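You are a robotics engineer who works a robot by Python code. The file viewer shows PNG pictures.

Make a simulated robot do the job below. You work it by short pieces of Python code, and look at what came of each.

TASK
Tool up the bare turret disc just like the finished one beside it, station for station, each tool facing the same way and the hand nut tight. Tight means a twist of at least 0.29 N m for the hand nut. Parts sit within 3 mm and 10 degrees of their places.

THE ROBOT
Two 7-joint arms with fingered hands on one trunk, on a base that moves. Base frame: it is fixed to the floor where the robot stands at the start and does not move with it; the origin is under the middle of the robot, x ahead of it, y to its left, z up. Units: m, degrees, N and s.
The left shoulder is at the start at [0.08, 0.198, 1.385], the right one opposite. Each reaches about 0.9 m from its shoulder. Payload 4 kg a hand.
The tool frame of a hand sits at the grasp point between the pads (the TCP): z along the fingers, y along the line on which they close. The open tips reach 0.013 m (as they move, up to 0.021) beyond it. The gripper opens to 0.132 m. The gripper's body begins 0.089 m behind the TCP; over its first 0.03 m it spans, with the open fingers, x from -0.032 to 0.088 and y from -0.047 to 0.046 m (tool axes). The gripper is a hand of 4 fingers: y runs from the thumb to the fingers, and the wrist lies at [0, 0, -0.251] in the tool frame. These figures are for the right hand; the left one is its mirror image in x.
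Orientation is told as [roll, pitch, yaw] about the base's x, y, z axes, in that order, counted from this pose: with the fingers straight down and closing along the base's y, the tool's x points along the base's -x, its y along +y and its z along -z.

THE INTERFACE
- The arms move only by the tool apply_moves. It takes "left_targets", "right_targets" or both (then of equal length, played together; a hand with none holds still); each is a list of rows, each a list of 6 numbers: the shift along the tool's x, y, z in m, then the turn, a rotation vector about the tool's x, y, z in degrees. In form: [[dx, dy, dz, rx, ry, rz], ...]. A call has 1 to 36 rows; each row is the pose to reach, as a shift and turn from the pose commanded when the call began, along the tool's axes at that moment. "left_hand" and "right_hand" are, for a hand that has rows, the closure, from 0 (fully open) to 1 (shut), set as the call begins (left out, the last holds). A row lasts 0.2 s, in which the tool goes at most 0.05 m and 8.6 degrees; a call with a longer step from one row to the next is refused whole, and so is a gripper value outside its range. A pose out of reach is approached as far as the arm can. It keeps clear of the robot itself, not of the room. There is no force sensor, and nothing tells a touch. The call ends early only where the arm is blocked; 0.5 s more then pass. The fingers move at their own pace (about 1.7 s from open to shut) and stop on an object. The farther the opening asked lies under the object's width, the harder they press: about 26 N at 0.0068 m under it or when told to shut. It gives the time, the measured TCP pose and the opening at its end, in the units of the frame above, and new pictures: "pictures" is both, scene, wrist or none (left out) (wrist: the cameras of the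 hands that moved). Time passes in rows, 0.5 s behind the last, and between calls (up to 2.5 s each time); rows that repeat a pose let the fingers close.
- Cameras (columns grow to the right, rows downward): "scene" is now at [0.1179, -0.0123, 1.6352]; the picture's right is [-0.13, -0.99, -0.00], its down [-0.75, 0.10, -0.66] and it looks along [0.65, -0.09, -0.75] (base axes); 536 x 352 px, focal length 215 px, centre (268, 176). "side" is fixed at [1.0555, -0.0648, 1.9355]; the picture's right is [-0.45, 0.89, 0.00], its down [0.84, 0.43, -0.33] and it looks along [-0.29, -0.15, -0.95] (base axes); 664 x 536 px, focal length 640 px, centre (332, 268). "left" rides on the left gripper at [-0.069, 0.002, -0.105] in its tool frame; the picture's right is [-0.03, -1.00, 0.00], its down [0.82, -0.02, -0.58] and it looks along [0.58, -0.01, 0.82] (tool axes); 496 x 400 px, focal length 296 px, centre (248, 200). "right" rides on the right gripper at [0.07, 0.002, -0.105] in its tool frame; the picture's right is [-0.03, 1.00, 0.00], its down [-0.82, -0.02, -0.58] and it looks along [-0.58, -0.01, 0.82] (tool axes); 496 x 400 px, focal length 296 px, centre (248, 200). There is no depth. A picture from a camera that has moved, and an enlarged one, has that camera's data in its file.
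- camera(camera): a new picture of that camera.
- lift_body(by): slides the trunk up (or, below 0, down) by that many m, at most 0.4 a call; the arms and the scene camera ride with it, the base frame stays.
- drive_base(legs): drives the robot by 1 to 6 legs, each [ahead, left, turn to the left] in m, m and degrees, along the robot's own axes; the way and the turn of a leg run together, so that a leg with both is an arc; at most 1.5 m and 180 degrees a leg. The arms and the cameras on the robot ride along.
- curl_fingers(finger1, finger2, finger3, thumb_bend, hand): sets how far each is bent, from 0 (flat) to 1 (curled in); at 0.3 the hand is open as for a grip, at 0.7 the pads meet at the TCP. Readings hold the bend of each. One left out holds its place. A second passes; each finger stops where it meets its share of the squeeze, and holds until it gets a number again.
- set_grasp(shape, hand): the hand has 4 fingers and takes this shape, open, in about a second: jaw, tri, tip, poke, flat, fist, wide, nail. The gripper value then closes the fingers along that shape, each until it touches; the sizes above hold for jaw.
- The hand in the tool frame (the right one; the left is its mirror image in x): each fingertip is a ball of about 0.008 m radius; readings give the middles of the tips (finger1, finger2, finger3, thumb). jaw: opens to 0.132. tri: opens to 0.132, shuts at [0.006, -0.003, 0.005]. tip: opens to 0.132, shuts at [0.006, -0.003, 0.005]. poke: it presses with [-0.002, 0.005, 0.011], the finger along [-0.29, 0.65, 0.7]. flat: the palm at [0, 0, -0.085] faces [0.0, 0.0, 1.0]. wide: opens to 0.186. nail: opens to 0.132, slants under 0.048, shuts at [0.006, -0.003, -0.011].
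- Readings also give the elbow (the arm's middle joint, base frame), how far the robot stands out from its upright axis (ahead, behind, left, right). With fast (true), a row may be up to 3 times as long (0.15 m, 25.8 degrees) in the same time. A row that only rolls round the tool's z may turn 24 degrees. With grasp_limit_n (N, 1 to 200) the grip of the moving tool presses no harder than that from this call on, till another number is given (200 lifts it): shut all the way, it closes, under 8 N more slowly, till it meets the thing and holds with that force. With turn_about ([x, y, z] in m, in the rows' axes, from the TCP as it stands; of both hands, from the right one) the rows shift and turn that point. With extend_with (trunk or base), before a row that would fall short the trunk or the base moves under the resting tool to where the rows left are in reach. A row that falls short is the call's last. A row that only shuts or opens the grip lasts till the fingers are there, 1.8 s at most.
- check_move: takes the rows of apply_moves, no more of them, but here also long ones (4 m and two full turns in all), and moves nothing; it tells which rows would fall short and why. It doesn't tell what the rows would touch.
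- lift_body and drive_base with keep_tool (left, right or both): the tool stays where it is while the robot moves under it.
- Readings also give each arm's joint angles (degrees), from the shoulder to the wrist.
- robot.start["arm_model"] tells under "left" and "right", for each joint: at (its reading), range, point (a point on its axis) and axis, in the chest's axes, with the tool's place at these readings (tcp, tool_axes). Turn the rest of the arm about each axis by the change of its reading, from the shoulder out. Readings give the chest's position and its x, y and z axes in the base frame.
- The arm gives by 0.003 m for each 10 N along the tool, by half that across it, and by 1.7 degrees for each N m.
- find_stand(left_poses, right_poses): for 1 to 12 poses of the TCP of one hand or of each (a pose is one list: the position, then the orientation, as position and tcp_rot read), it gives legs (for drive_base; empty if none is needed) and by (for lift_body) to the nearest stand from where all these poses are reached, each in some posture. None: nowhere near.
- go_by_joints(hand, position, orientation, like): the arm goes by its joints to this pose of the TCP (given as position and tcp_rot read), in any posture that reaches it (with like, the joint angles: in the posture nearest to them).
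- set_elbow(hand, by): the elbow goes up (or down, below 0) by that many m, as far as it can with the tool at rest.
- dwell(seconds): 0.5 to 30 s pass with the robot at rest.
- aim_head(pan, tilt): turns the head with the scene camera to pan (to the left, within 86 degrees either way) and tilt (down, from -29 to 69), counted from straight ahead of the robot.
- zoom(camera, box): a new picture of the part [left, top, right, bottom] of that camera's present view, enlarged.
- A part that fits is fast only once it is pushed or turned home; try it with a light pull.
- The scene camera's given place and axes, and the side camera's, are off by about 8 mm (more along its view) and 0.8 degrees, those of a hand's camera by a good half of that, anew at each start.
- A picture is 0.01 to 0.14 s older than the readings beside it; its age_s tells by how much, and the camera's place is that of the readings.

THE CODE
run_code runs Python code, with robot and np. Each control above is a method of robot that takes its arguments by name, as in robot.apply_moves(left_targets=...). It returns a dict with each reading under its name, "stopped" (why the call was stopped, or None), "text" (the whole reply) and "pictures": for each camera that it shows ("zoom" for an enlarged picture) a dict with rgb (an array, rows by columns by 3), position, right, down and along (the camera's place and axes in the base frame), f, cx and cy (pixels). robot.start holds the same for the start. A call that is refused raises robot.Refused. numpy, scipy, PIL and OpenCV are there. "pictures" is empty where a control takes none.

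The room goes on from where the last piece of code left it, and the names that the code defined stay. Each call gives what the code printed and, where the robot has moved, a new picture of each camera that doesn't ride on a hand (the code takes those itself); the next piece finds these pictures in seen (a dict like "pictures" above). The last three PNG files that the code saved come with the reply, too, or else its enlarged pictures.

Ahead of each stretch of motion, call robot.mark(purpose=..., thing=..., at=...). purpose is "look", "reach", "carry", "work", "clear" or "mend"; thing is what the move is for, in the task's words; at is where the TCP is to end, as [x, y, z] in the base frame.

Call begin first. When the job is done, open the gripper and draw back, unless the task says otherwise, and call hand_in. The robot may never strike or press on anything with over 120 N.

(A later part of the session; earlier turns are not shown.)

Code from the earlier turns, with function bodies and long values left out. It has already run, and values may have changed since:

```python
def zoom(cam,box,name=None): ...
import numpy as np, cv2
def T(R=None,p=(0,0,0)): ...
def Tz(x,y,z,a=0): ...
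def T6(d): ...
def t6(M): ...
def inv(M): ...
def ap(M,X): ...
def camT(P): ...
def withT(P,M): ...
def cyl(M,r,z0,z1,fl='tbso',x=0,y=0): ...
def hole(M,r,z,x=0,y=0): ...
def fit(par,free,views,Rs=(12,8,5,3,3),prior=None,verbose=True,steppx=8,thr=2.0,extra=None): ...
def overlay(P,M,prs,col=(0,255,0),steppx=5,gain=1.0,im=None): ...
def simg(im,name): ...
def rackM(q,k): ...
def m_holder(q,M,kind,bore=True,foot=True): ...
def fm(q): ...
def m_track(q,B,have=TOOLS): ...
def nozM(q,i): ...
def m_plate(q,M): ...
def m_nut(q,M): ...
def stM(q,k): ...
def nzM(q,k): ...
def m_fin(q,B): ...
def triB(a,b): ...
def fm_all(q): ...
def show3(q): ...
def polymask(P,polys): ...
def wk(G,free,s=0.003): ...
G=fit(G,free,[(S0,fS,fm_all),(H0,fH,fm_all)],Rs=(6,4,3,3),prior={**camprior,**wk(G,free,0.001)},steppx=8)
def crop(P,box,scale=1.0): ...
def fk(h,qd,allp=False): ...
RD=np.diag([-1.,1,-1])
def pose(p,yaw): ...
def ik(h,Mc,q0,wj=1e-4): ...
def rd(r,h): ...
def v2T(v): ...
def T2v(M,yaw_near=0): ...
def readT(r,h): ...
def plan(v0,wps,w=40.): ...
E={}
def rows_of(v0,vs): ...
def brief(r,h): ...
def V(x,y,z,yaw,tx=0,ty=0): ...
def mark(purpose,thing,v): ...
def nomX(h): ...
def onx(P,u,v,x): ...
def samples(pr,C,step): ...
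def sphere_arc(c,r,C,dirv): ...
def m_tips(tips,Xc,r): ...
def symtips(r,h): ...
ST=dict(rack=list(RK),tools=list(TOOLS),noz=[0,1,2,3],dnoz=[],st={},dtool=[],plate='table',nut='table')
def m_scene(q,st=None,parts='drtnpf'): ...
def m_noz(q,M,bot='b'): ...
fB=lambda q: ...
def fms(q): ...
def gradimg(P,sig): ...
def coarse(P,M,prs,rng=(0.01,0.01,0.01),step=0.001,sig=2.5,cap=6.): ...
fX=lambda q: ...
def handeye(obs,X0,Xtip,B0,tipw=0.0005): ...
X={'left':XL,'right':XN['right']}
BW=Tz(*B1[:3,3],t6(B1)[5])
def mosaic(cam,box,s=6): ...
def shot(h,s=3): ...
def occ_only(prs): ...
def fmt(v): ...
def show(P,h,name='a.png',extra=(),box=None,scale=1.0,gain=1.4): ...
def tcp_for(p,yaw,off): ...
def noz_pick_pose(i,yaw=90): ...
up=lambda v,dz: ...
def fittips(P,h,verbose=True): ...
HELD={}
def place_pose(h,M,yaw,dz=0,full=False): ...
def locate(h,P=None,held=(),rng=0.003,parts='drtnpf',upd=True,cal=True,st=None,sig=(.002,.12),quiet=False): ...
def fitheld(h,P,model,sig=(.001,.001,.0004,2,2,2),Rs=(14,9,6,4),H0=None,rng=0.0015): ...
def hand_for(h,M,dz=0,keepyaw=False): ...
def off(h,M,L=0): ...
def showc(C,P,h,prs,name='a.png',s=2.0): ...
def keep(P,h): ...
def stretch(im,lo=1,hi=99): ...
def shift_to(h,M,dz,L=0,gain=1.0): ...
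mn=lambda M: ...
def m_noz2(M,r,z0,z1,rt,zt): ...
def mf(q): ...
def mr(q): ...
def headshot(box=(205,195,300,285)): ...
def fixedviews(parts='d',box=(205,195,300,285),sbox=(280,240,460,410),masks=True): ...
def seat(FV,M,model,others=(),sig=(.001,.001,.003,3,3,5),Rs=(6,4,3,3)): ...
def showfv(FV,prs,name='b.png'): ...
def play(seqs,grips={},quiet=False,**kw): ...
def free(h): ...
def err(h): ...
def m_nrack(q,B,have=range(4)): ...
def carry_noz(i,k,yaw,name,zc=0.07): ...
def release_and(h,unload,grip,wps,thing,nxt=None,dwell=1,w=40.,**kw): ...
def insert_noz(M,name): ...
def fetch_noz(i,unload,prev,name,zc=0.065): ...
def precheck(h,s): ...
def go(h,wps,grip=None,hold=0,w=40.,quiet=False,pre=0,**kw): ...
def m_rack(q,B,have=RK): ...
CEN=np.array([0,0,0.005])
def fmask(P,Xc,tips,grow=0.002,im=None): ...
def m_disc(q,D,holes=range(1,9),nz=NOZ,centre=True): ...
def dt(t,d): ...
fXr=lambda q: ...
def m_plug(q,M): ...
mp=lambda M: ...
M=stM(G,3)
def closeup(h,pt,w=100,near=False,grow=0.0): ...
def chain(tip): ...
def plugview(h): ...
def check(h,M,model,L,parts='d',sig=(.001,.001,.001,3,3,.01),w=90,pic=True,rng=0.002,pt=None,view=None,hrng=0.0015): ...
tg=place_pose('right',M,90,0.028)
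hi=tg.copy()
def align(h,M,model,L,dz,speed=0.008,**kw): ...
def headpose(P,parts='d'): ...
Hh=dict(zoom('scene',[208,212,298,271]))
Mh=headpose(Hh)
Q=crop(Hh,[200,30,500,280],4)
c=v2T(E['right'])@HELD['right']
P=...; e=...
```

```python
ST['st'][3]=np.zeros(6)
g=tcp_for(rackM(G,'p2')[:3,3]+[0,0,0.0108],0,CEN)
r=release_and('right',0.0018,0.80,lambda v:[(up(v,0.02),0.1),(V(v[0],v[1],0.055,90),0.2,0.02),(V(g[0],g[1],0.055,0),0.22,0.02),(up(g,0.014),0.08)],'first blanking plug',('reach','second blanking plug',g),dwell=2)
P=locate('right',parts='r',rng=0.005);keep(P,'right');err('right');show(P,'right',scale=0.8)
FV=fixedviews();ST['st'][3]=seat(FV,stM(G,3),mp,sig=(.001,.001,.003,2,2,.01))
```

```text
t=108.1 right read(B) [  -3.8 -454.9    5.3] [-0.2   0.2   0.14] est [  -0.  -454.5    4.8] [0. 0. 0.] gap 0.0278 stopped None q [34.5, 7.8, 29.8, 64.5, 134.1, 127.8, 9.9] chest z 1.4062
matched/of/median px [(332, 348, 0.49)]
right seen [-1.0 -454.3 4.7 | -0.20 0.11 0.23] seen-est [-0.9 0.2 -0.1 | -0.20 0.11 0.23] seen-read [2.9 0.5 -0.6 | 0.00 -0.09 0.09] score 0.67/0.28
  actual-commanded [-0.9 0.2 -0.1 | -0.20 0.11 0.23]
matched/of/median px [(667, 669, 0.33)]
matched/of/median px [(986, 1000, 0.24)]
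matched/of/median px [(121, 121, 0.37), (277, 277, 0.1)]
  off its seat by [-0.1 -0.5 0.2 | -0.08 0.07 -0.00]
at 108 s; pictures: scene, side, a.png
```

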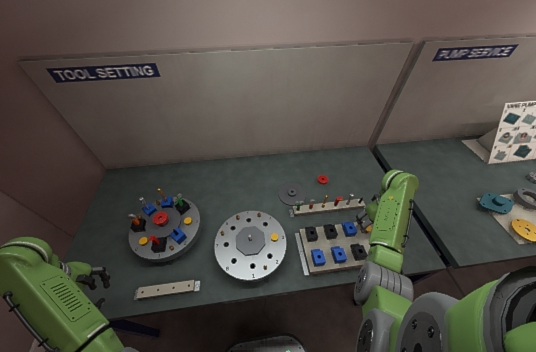

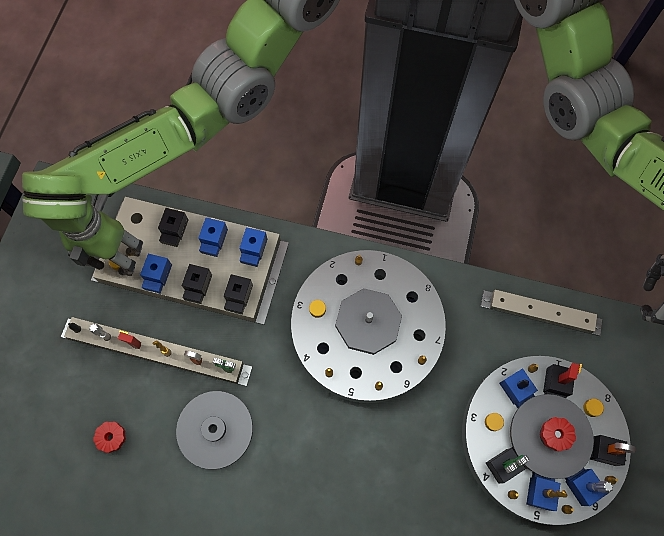

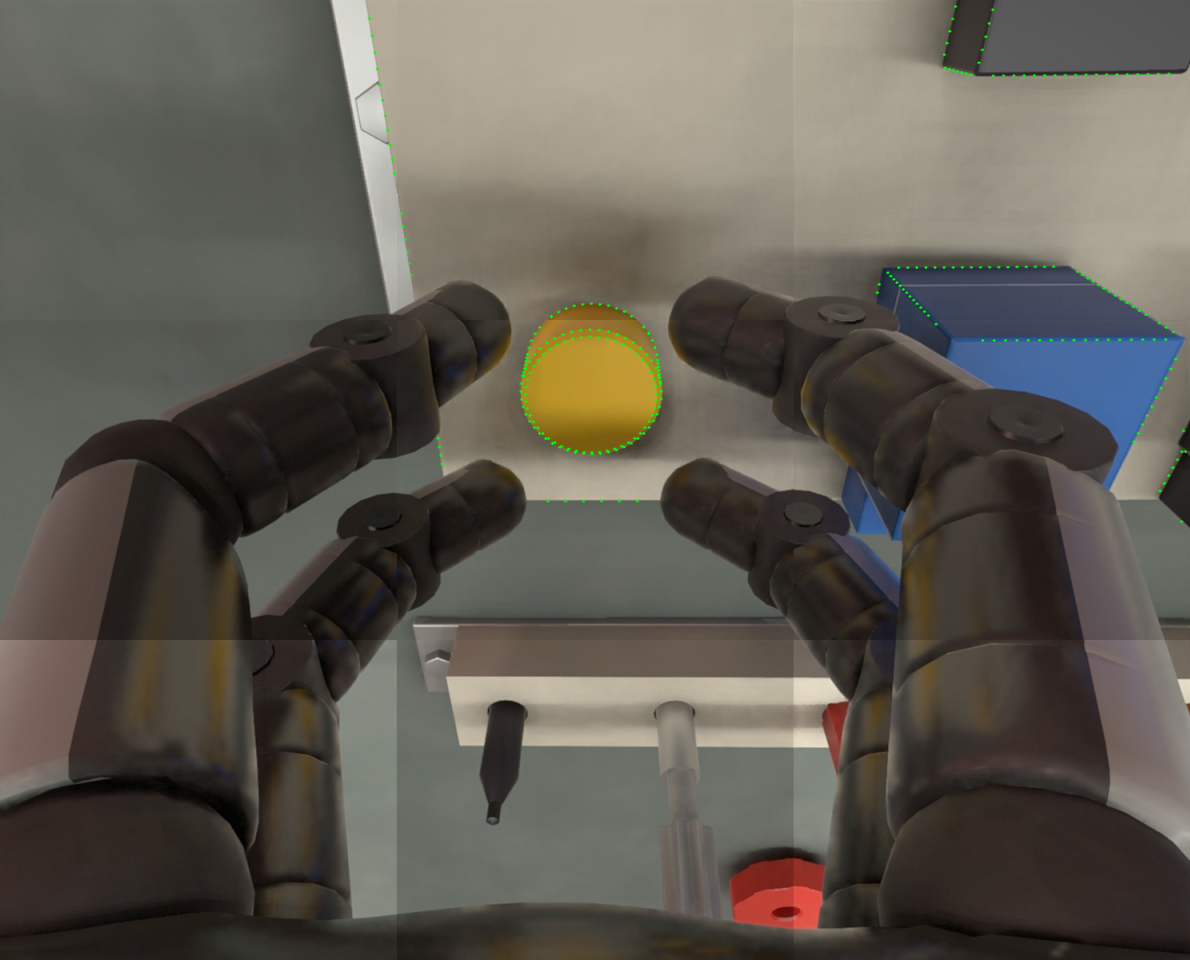

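```python
r=go('right',[(g,0.03)],quiet=True)
r=go('right',[],grip=1.0,hold=1,quiet=True)
P=locate('right',parts='r',rng=0.002);keep(P,'right');err('right');print(r['right_fingertips'])
HELD['right']=inv(P['A'])@rackM(G,'p2');print(fmt(t6(HELD['right']@T(RD))))
assert abs(HELD['right'][2,3]-0.0158)<0.0012
ST['rack'].remove('p2');M=stM(G,8);free('right');e=E['right'].copy()
mark('carry','second blanking plug',place_pose('right',M,-45))
tg=place_pose('right',M,-45,0.025);tg[0]+=0.003;hi=tg.copy();hi[2]=0.075
r=go('right',[(up(e,0.018),0.035),(V(e[0],e[1],0.075,0),0.15,0.025),(hi,0.24,0.02),(tg,0.06)],pre=2)
P,C,d=check('right',M,mp,0.016,sig=(.001,.001,.001,1,1,.01),view=plugview,rng=0.005);err('right');show(P,'right','b.png',scale=0.6)
```

```text
matched/of/median px [(186, 201, 0.58)]
right seen [0.2 -453.7 -8.5 | 0.35 0.07 -0.04] seen-est [0.2 0.8 0.7 | 0.35 0.07 -0.04] seen-read [2.4 1.5 -1.3 | 0.05 -0.13 0.13] score 0.69/0.32
  actual-commanded [-0.8 0.9 0.6 | 0.15 0.18 0.19]
[[0.0175, 0.0073, 0.0047], [-0.0181, 0.0075, 0.0048], [-0.0172, -0.0074, 0.0055], [0.0187, -0.0071, 0.0042]]
[0.2 -0.9 16.5 | 0.35 -0.07 -0.04]
t=116.2 right read(B) [-61.8  62.4  40.6] [  0.21   0.21 -44.56] est [-58.4  62.7  41.5] [  0.   0. -45.] gap 0.0018 stopped None q [-38.3, 6.6, 15.8, 92.2, 116.2, 152.7, 109.2] chest z 1.4047
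right seen [-62.8 62.7 40.0 | 0.20 0.26 -44.51] seen-est [-4.4 0.0 -1.5 | 0.20 0.26 0.49] seen-read [-1.0 0.3 -0.5 | -0.01 0.05 0.05] score 0.67/0.25
matched/of/median px [(177, 188, 0.5)]
held [-0.4 -0.3 14.6 | 0.20 0.72 -0.04] change [-0.6 0.6 -1.9 | 0.15 0.78 0.00]
  part over its seat: xy at tip -0.90 0.22  base z 25.4  tilt 0.92 -0.56 yaw 0.53
  actual-commanded [-4.4 0.0 -1.5 | 0.20 0.26 0.49]
at 116 s; pictures: scene, side, a.png, b.png
```

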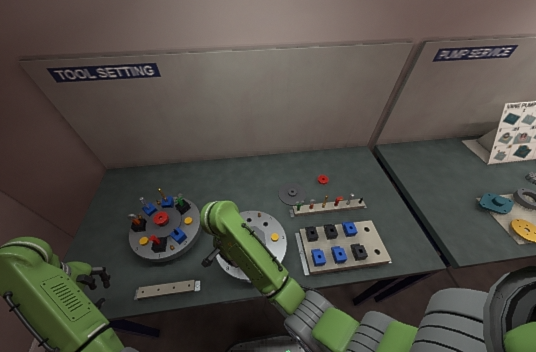

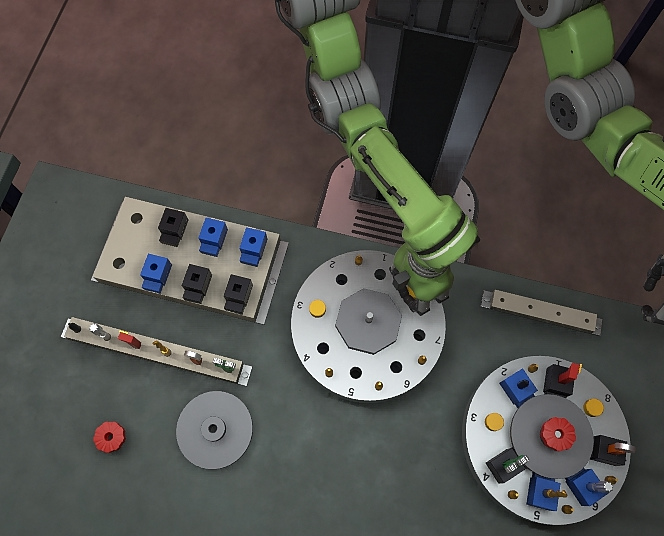

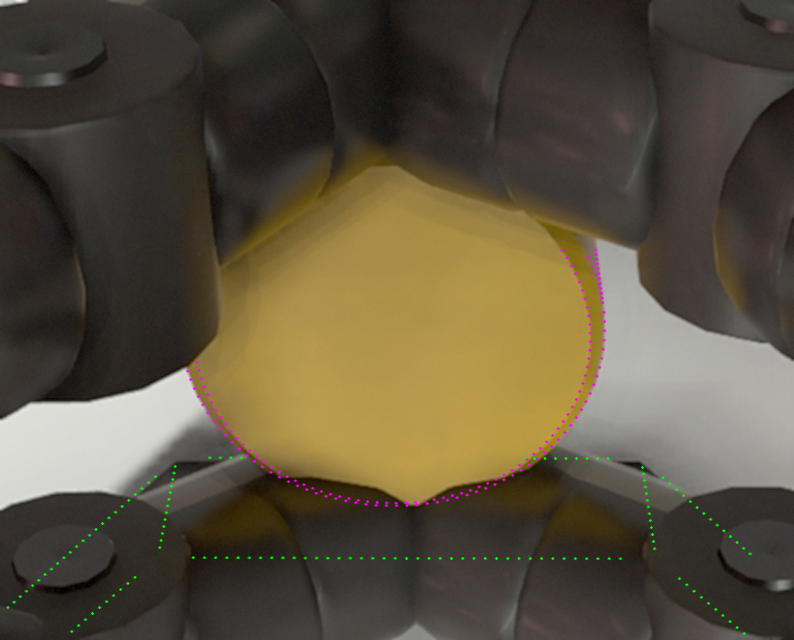

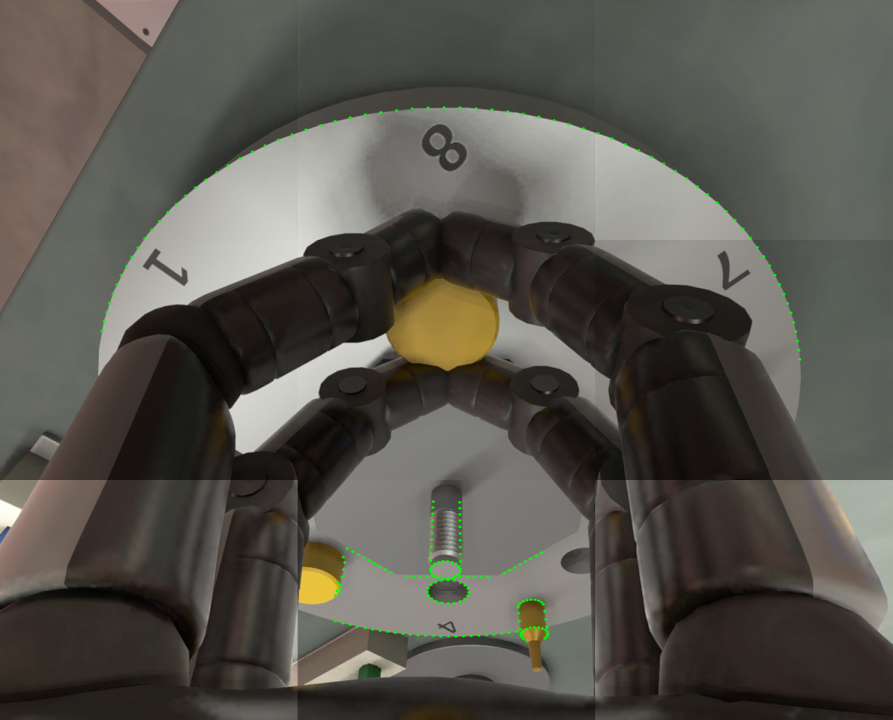

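```python
r=go('right',[(shift_to('right',M,0.019,0.016),0.012),(shift_to('right',M,0.0105,0.016),0.018)],quiet=True)
P,C,d=check('right',M,mp,0.012,sig=(.001,.001,.0005,1.5,1.5,.01),view=plugview);e=err('right')
c=v2T(E['right'])@HELD['right']
if c[2,3]<0.0128:
    mark('work','second blanking plug',hand_for('right',M,0,True))
    r=go('right',[(shift_to('right',M,-0.0015,0),0.015)],hold=1)
    P,C,d=check('right',M,mp,0.012,sig=(.001,.001,.001,1.5,1.5,.01),view=plugview,rng=0.005);e=err('right')
```

```text
right seen [-61.8 62.5 26.1 | 0.12 0.25 -44.52] seen-est [0.1 -0.0 1.0 | -0.08 -0.01 -0.01] seen-read [0.1 0.1 0.3 | 0.05 0.04 0.04] score 0.70/0.41
matched/of/median px [(167, 174, 0.44)]
held [-0.3 -0.4 14.6 | 0.52 1.16 -0.04] change [0.1 -0.1 -0.1 | -0.31 0.44 -0.00]
  part over its seat: xy at tip -0.10 -0.04  base z 11.6  tilt 1.44 -0.56 yaw 0.52
  actual-commanded [-4.4 0.1 -0.5 | 0.12 0.25 0.48]
t=119.5 right read(B) [-62.9  61.6  13.6] [  0.14   0.14 -44.56] est [-62.   62.6  13.1] [  0.12   0.25 -44.52] gap 0.0018 stopped None q [-38.4, 8.3, 10.4, 92.0, 123.7, 143.3, 116.7] chest z 1.4057
right seen [-62.0 62.8 14.7 | 0.04 0.06 -44.53] seen-est [0.0 0.2 1.7 | -0.08 -0.19 -0.01] seen-read [0.9 1.2 1.2 | -0.10 -0.08 0.04] score 0.64/0.23
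matched/of/median px [(154, 161, 0.61)]
held [0.0 -0.3 13.9 | 0.17 1.15 -0.04] change [0.3 0.0 -0.7 | 0.35 -0.01 0.00]
  part over its seat: xy at tip -0.30 0.56  base z 0.9  tilt 1.00 -0.73 yaw 0.51
  actual-commanded [-4.4 0.3 1.2 | 0.04 0.06 0.47]
at 120 s; pictures: scene, side, a.png
```

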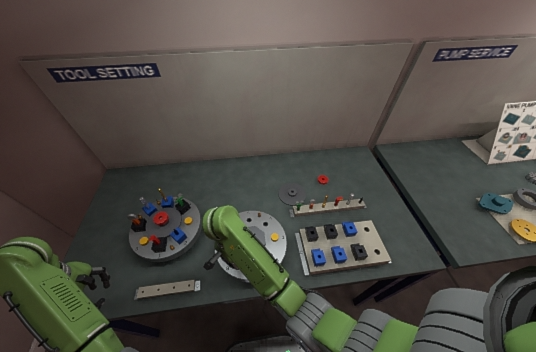

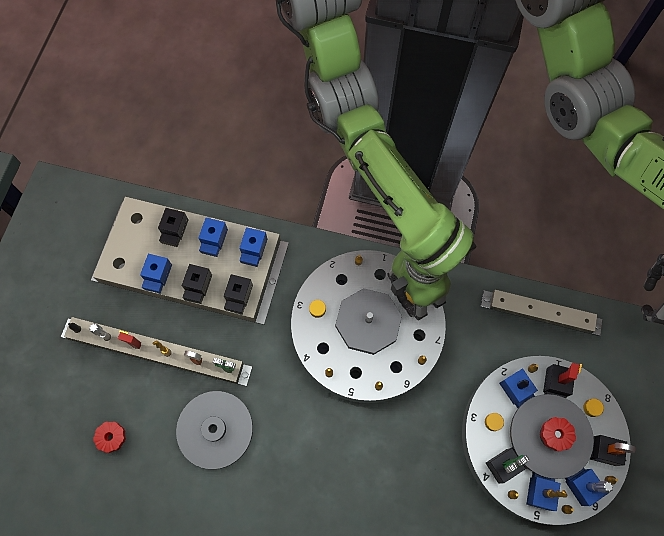

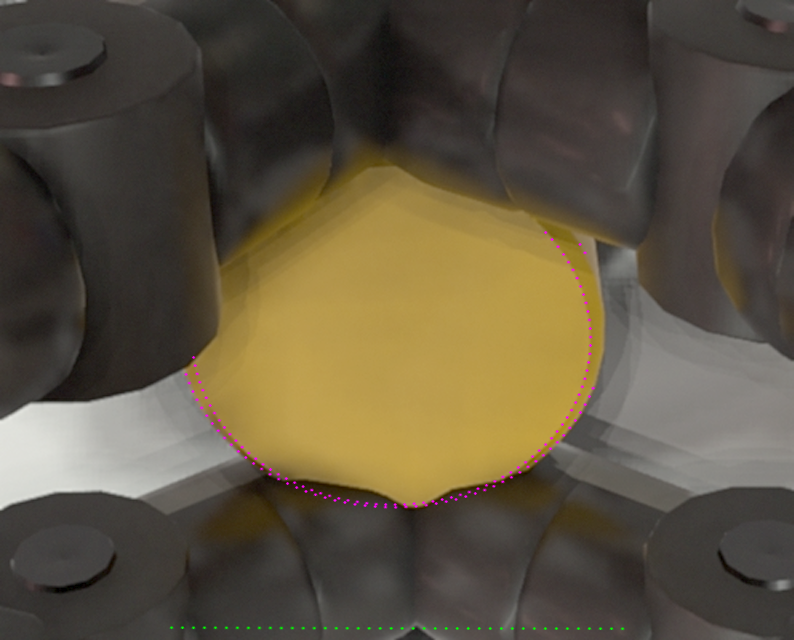

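```python
ST['st'][8]=np.zeros(6)
clo=lambda gap:1-gap/0.132
HZ=0.030
def holder_pose(k,yaw): return tcp_for(rackM(G,k)[:3,3]+[-0.0005,0,HZ],yaw,CEN)
def release_and(h,unload,grip,wps,thing,nxt=None,dwell=1,w=40.,rise=None,grip2=None,**kw):
    """ease off and open; rise clear; then go on, opening further"""
    free(h);v=up(E[h],unload);mark('clear',thing,v if rise is None else up(v,rise))
    s=np.vstack([v[None]]*(1+dwell))
    if rise is not None:
        s=np.vstack([s,plan(v,[(up(v,rise),0.05)])])
    play({h:s},{h:grip},quiet=True,**kw)
    if nxt: mark(*nxt)
    return go(h,wps(E[h].copy()),w=w,grip=grip2)
g=holder_pose('k3',0)
r=release_and('right',0.0018,clo(0.046),lambda v:[(up(v,0.02),0.1),(V(v[0],v[1],0.06,v[5]),0.2,0.02),(V(-0.06,-0.2,0.06,-15),0.24,0.1),(V(g[0],g[1],0.055,0),0.22,0.02),(up(g,0.014),0.08)],'second blanking plug',('reach','black holder for station 1',g),dwell=2)
P=locate('right',parts='r',rng=0.005);keep(P,'right');err('right');show(P,'right')
FV=fixedviews();ST['st'][8]=seat(FV,stM(G,8),mp,sig=(.001,.001,.003,2,2,.01));print(r['right_fingertips'])
```

```text
t=124.8 right read(B) [ -94.5 -380.    22.7] [-0.    0.2   0.24] est [ -90.4 -379.6   24. ] [0. 0. 0.] gap 0.0458 stopped None q [32.8, -20.0, 43.9, 85.1, 125.6, 140.5, 2.8] chest z 1.4049
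matched/of/median px [(613, 619, 0.45)]
right seen [-91.3 -379.6 23.2 | 0.04 0.10 0.20] seen-est [-0.9 0.0 -0.8 | 0.04 0.10 0.20] seen-read [3.2 0.5 0.6 | 0.04 -0.10 -0.04] score 0.73/0.27
  actual-commanded [-0.9 0.0 -0.8 | 0.04 0.10 0.20]
matched/of/median px [(703, 704, 0.3)]
matched/of/median px [(1059, 1075, 0.2)]
matched/of/median px [(124, 124, 0.27), (272, 273, 0.11)]
  off its seat by [0.0 0.0 0.3 | 0.11 0.00 -0.00]
[[0.0188, 0.0312, 0.0055], [-0.0178, 0.0309, 0.0052], [-0.0183, -0.0302, 0.005], [0.0182, -0.0302, 0.0056]]
at 125 s; pictures: scene, side, a.png
```

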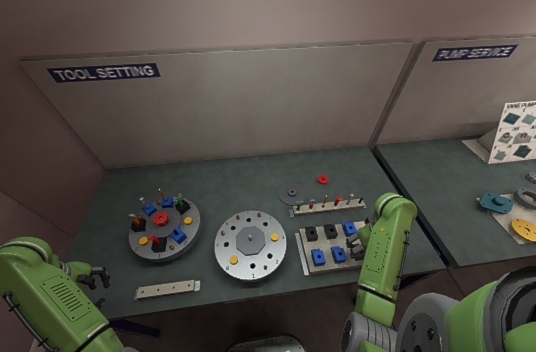

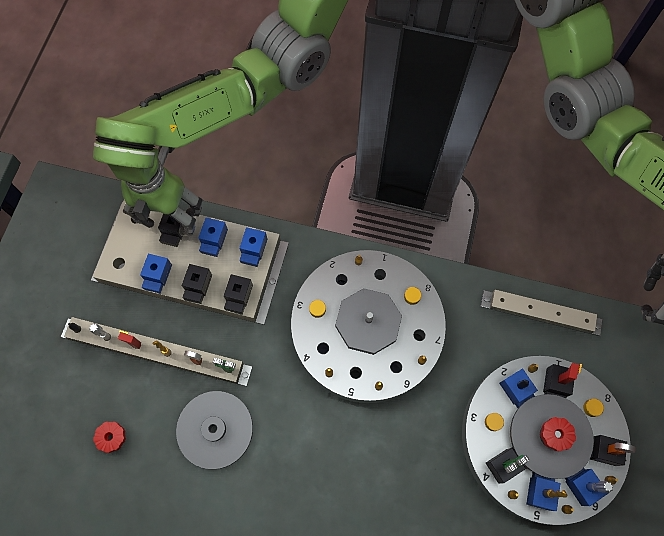

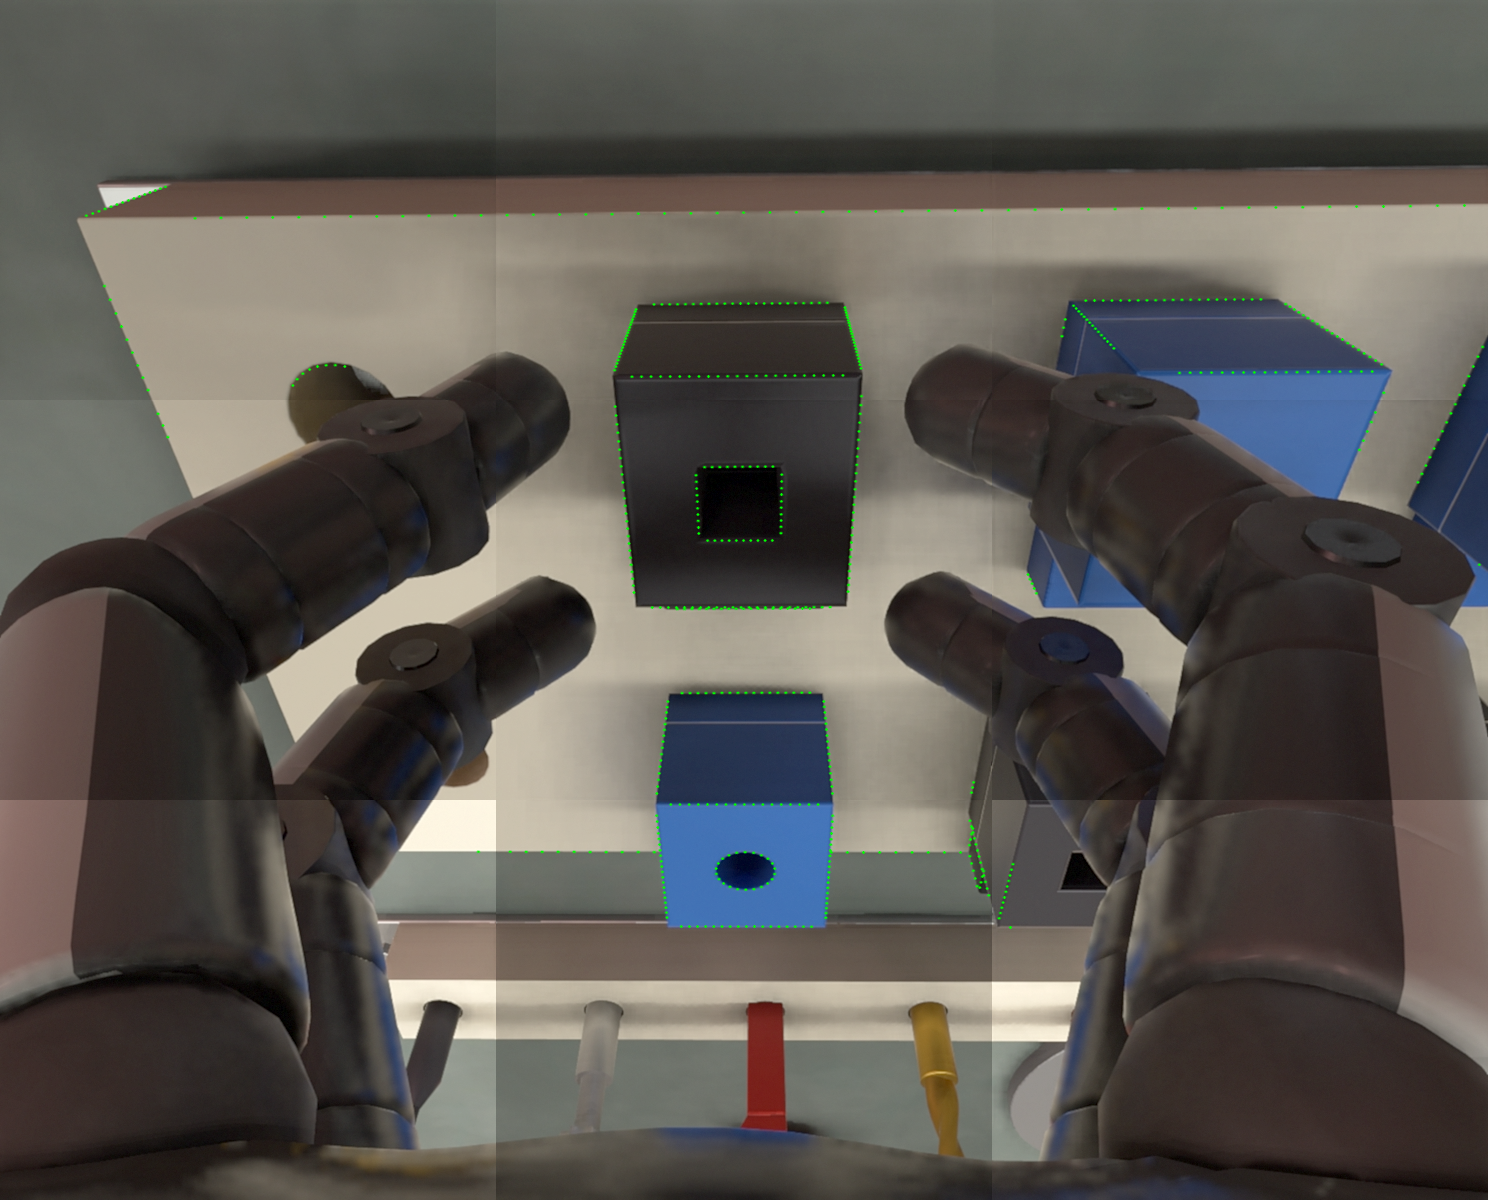

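```python
Pc=withT(P,X['right'])
for nm,u,v,x in [('dip',390,421,.0285),('dip',1125,396,.0285),('dip',413,654,-.0078),('dip',1063,648,-.0078),('pip',1352,541,.030)]: print(nm,onx(Pc,u,v,x))
def fingerpts(y,hz,x0=-0.0005):
    out=[]
    for sx in (1,-1):
        for sy in (1,-1):
            ch=chain([sx*0.018,sy*y,0.005])
            for s in np.linspace(0,1,12):
                p=ch[0]*(1-s)+ch[1]*s;out.append([x0+p[0],p[1],hz+0.005-p[2],0.008 if s<0.8 else 0.0105])
    return np.array(out)
def clear_holder(y,hz):
    F=fingerpts(y,hz);W=ap(stM(G,5),F[:,:3]);res=[]
    n=ap(inv(nzM(G,5.5)),W);zs=np.linspace(0,0.0298,30);rs=np.interp(zs,[0,0.0139,0.018,0.0298],[0.00645,0.00645,0.003,0.002])
    res.append(min(np.min(np.hypot(np.maximum(np.hypot(n[:,0],n[:,1])-r_,0),n[:,2]-z_)-F[:,3]) for z_,r_ in zip(zs,rs)))
    hN=ap(inv(stM(G,6)),W);dd=np.maximum(np.maximum([-0.021,-0.018,0]-hN,hN-[0.02,0.018,0.034]),0);res.append(np.min(np.linalg.norm(dd,axis=1)-F[:,3]))
    return np.round(np.array(res)*1e3,1)
for hz in (0.028,0.030,0.031): print(hz,[clear_holder(y,hz).tolist() for y in (0.024,0.027,0.028,0.030)])
g=holder_pose('k3',0);g[3:]=E['right'][3:];g[5]=0
r=go('right',[(g,0.03)],quiet=True)
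P=locate('right',parts='r',rng=0.002);keep(P,'right');err('right');print('to grasp',fmt(E['right']-g))
```

```text
dip [ 0.0285 -0.036  -0.0205]
dip [ 0.0285  0.043  -0.0157]
dip [-0.0078 -0.0438 -0.0148]
dip [-0.0078  0.0437 -0.0141]
pip [ 0.03    0.0493 -0.0483]
0.028 [[3.2, -0.0], [2.5, -1.0], [2.0, -1.2], [0.8, -1.7]]
0.03 [[4.9, 1.5], [3.7, 0.7], [3.0, 0.5], [1.7, -0.1]]
0.031 [[5.8, 2.3], [4.2, 1.5], [3.5, 1.3], [2.2, 0.3]]
matched/of/median px [(568, 570, 0.41)]
right seen [-90.4 -378.8 11.4 | 0.04 0.22 0.19] seen-est [0.0 0.8 1.4 | 0.00 0.12 0.19] seen-read [1.6 0.3 -0.6 | 0.04 0.02 0.05] score 0.74/0.38
  actual-commanded [-0.9 0.8 0.6 | 0.04 0.22 0.39]
to grasp [0.0 0.8 1.4 | 0.00 0.12 0.19]
at 126 s; pictures: scene, side, 752_zoom.png, 753_zoom.png, 754_zoom.png
```

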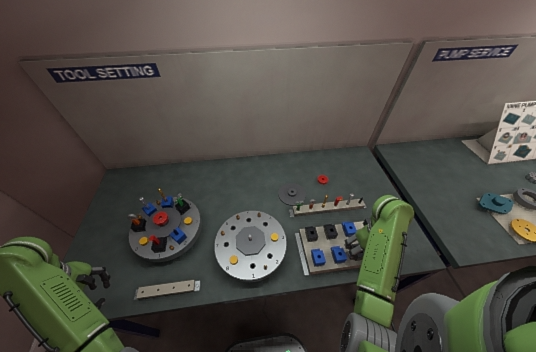

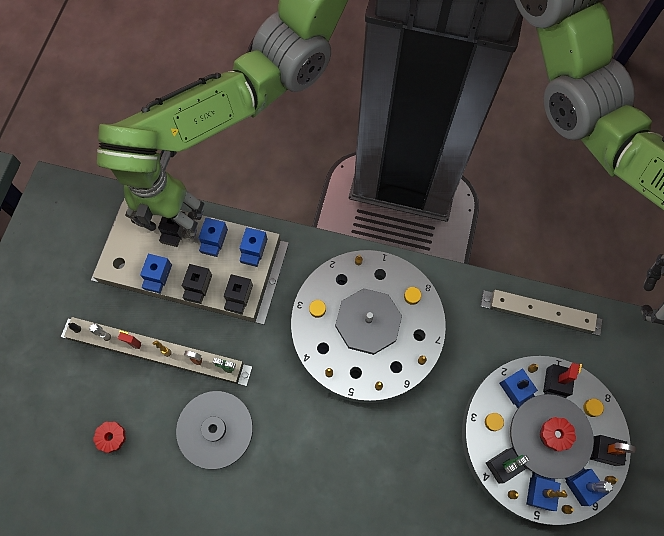

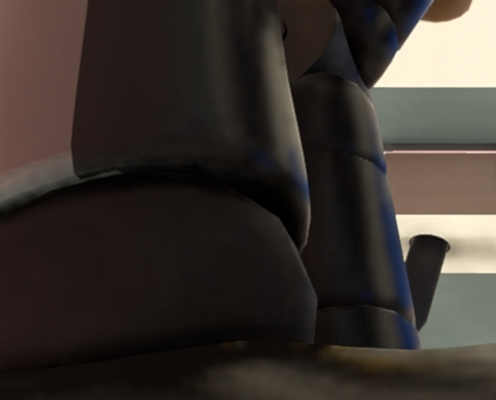

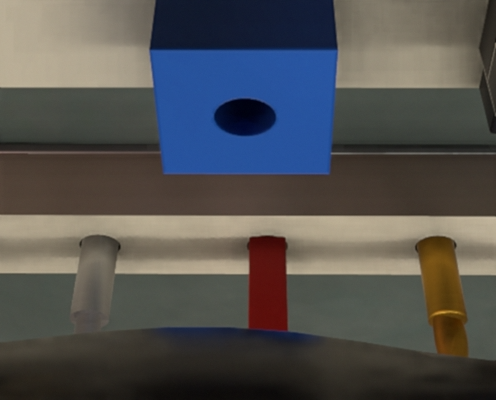

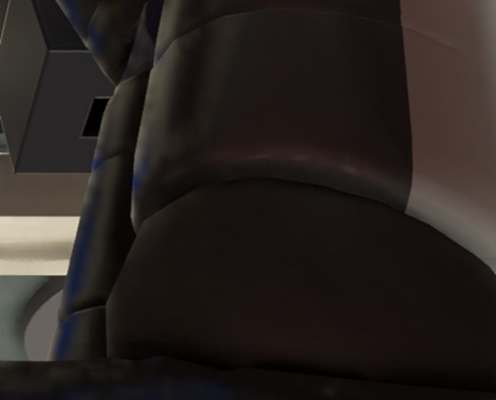

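```python
r=go('right',[(up(g,0.0003),0.01)],grip=1.0,hold=4);print(r['right_fingertips'])
mk=lambda M:m_holder(G,M,'k');mb=lambda M:m_holder(G,M,'b')
P=locate('right',parts='r',rng=0.002);keep(P,'right');err('right')
HELD['right']=inv(P['A'])@rackM(G,'k3');print(fmt(t6(HELD['right']@T(RD))))
show(P,'right',box=[350,200,1150,800],scale=1.2)
```

```text
t=127.3 right read(B) [ -92.6 -381.1   10.8] [ 0.1   0.3  -0.36] est [ -90.4 -379.6   10.3] [0.04 0.1  0.  ] gap 0.0315 stopped None q [32.8, -18.7, 40.8, 85.0, 128.1, 137.1, 5.8] chest z 1.4048
[[0.017, 0.024, 0.0053], [-0.0181, 0.0228, 0.0039], [-0.0185, -0.0222, 0.0038], [0.0186, -0.0219, 0.0049]]
matched/of/median px [(508, 512, 0.48)]
right seen [-90.4 -380.3 9.1 | 0.15 0.37 -0.23] seen-est [0.0 -0.7 -1.2 | 0.11 0.26 -0.23] seen-read [2.2 0.8 -1.7 | 0.05 0.07 0.13] score 0.73/0.39
  actual-commanded [-0.8 0.2 -0.7 | 0.15 0.49 0.16]
[-0.7 0.6 34.1 | 0.15 -0.37 -0.23]
at 127 s; pictures: scene, side, a.png
```

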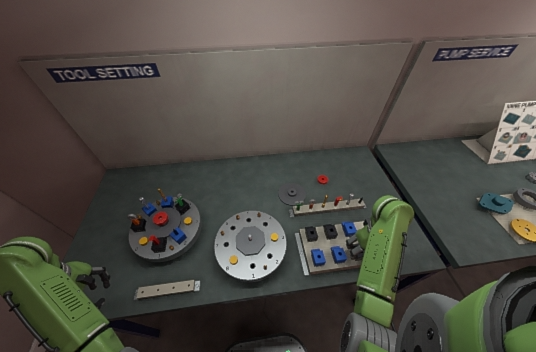

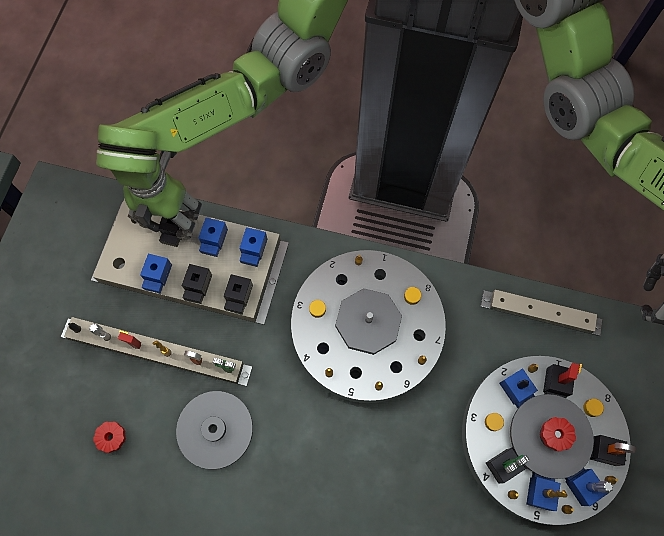

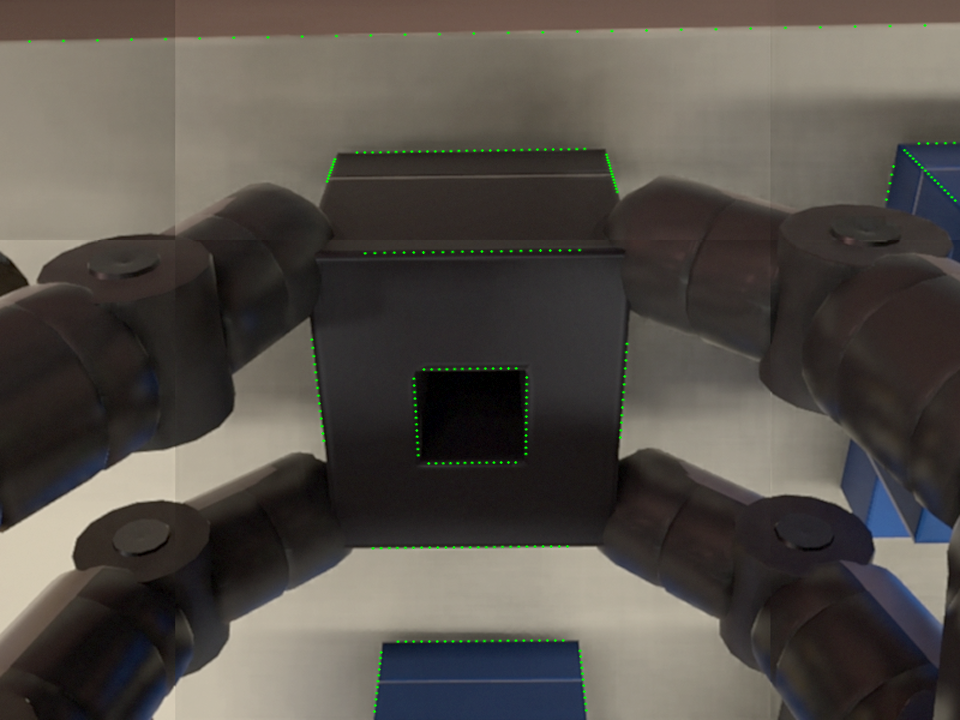

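```python
def hand_for(h,M,dz=0,keepyaw=False,near=None):
    M=T(None,(0,0,dz))@M
    if keepyaw:
        c=v2T(E[h])@HELD[h];M=Tz(*M[:3,3],np.degrees(np.arctan2(c[1,0],c[0,0])))
    return T2v(M@inv(HELD[h]),E[h][5] if near is None else near)
def holderview(h): return closeup(h,ap(HELD[h],np.array([0,0,0.026])),165,grow=0.0005)
HS=0.03
def carry_holder(k,st,yaw,name,via=(),zc=0.105,bias=(0.0035,0,0),hover=0.036,w=40.):
    ST['rack'].remove(k);M=stM(G,st);e0=E['right'].copy();free('right');e=E['right'].copy()
    tg=hand_for('right',M,hover,near=yaw);tg[3:5]=0;tg[:3]+=bias;hi=tg.copy();hi[2]=zc
    mark('carry',name,hand_for('right',M,0,near=yaw))
    r=go('right',[(up(e,0.028),0.05),(V(e[0],e[1],0.085,e[5]),0.15,0.02)]+list(via)+[(hi,0.22,0.015),(tg,0.06)],w=w)
    print(r['right_fingertips'])
    P,C,d=check('right',M,mk if k[0]=='k' else mb,HS,sig=(.001,.001,.001,1.5,1.5,1),view=holderview,rng=0.005);err('right');show(P,'right','b.png',scale=0.7)
    return M
M=carry_holder('k3',1,0,'black holder for station 1',via=[(V(-0.06,-0.2,0.10,0),0.22,0.1)])
Hh=dict(zoom('scene',[208,225,298,284]));Mh=headpose(Hh);c=v2T(E['right'])@HELD['right']
Q=crop(Hh,[100,80,420,352],3.5);simg(overlay(Q,Mh,mk(c)+[cyl(c,0.0098,-0.025,0),hole(M,0.0102,0)],gain=1.5,steppx=14),'c.png')
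```

```text
t=131.8 right read(B) [-90.1  -0.   70.3] [-0.    0.3   0.04] est [-84.9  -0.7  70.1] [ 0.    0.   -0.23] gap 0.0313 stopped None q [-33.1, -17.8, 47.1, 87.2, 110.4, 159.1, 53.5] chest z 1.4049
[[0.017, 0.024, 0.0053], [-0.0181, 0.0228, 0.0039], [-0.0185, -0.0222, 0.0038], [0.0186, -0.0219, 0.0049]]
right seen [-88.8 -0.1 69.7 | -0.02 0.36 0.19] seen-est [-4.0 0.6 -0.3 | -0.02 0.36 0.42] seen-read [1.2 -0.1 -0.6 | -0.02 0.06 0.15] score 0.69/0.29
matched/of/median px [(276, 276, 0.3)]
held [-1.1 0.6 34.5 | 0.27 -0.75 0.11] change [-0.4 -0.0 0.5 | -0.13 -0.38 -0.34]
  part over its seat: xy at tip 0.14 0.33  base z 35.2  tilt -0.39 0.29 yaw 0.08
  actual-commanded [-4.0 0.6 -0.3 | -0.02 0.36 0.42]
matched/of/median px [(286, 526, 0.45)]
at 132 s; pictures: scene, side, a.png, b.png, c.png
```

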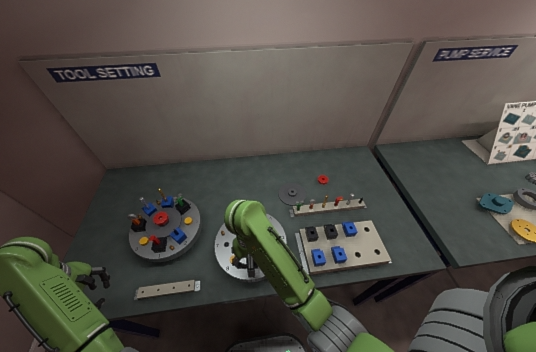

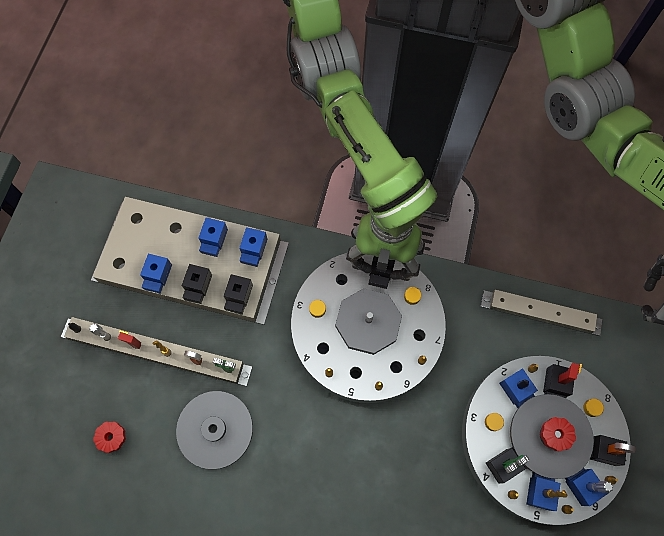

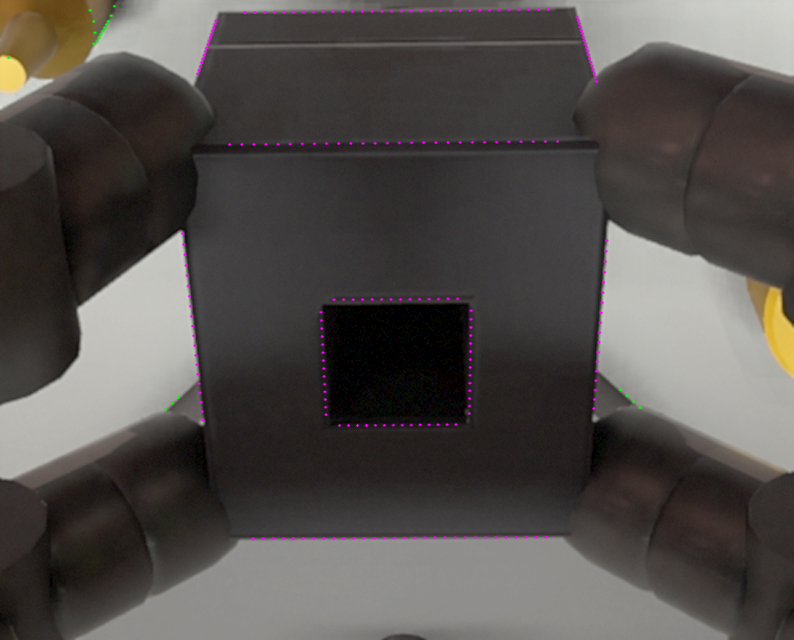

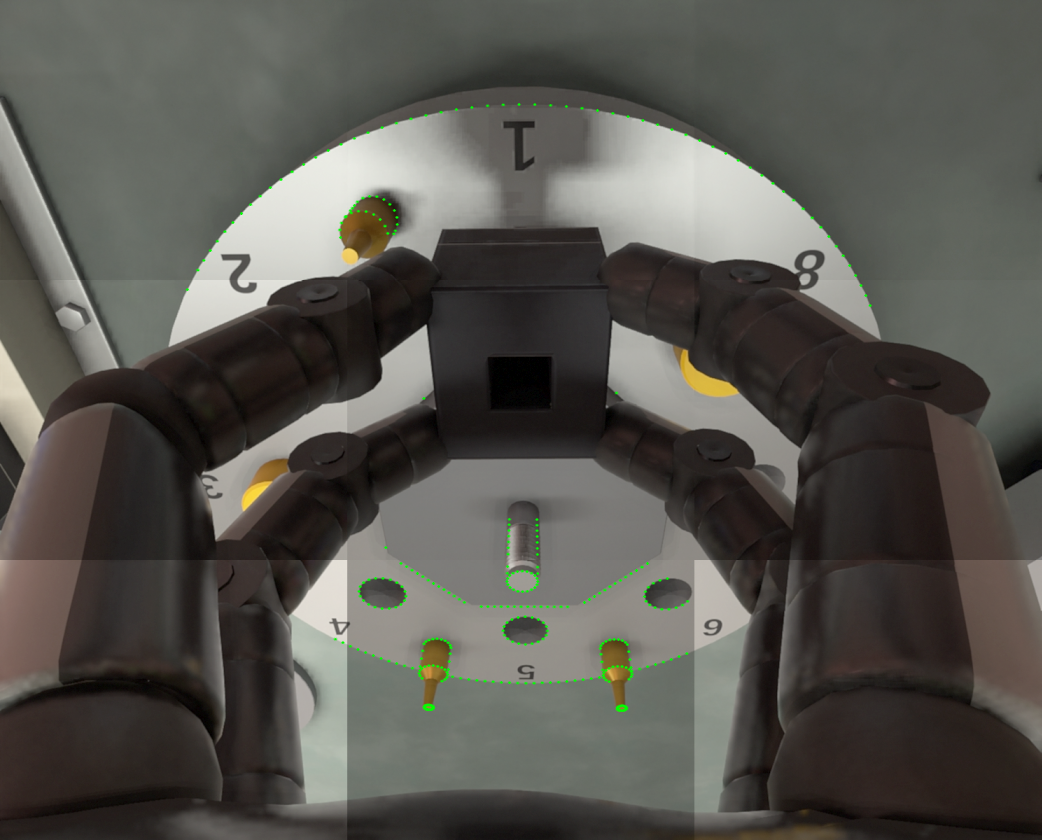

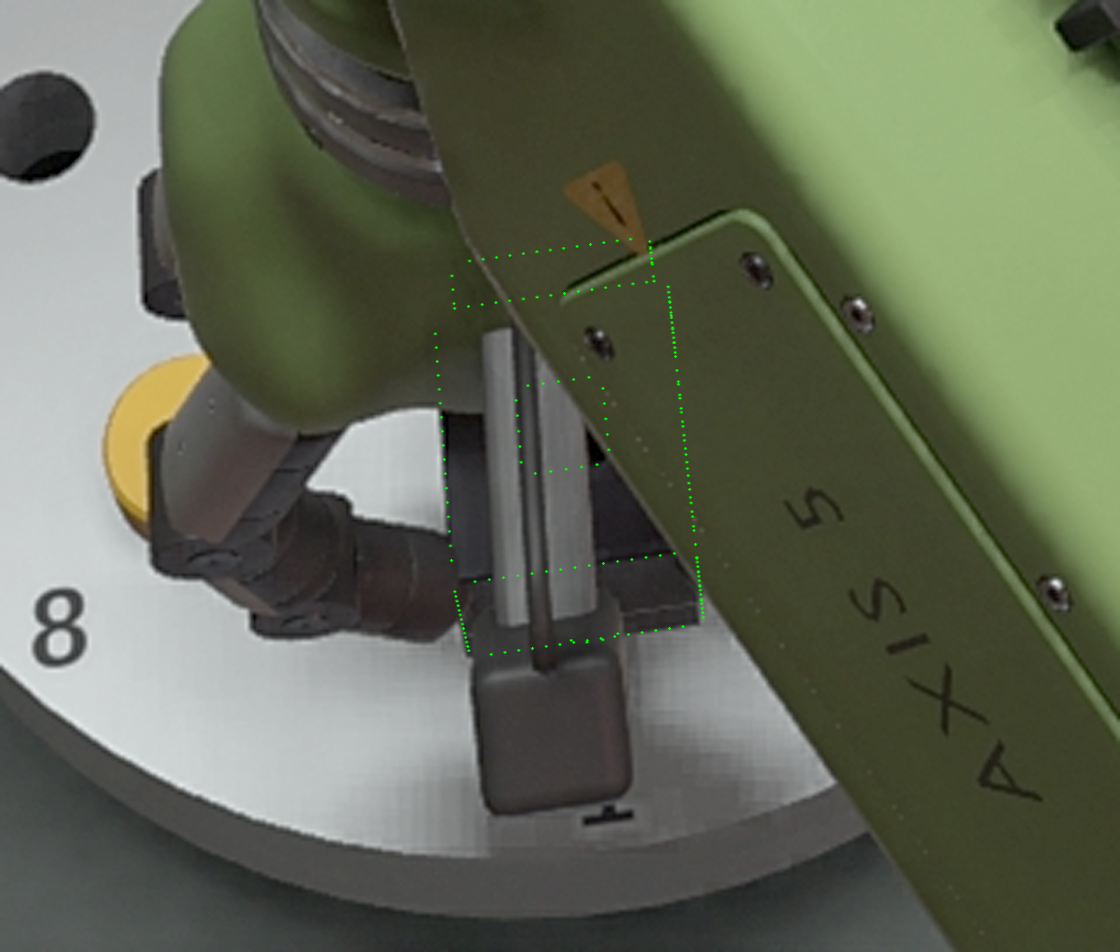

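```python
r=go('right',[(shift_to('right',M,0.031,0.025),0.015),(shift_to('right',M,0.0185,0.02),0.018)],quiet=True)
P,C,d=check('right',M,mk,0.02,sig=(.001,.001,.001,1.5,1.5,1),view=holderview);e=err('right')
```

```text
right seen [-88.1 -0.8 53.6 | -0.05 0.42 0.17] seen-est [0.8 -0.4 0.6 | -0.03 0.06 -0.02] seen-read [1.2 0.2 0.3 | 0.05 -0.08 0.13] score 0.67/0.42
matched/of/median px [(276, 276, 0.31)]
held [-1.1 0.6 34.5 | 0.23 -0.74 0.03] change [-0.0 0.0 0.0 | 0.04 0.01 0.08]
  part over its seat: xy at tip 0.77 -0.33  base z 19.1  tilt -0.32 0.28 yaw 0.14
  actual-commanded [-3.2 0.2 0.3 | -0.05 0.42 0.40]
at 134 s; pictures: scene, side, a.png
```

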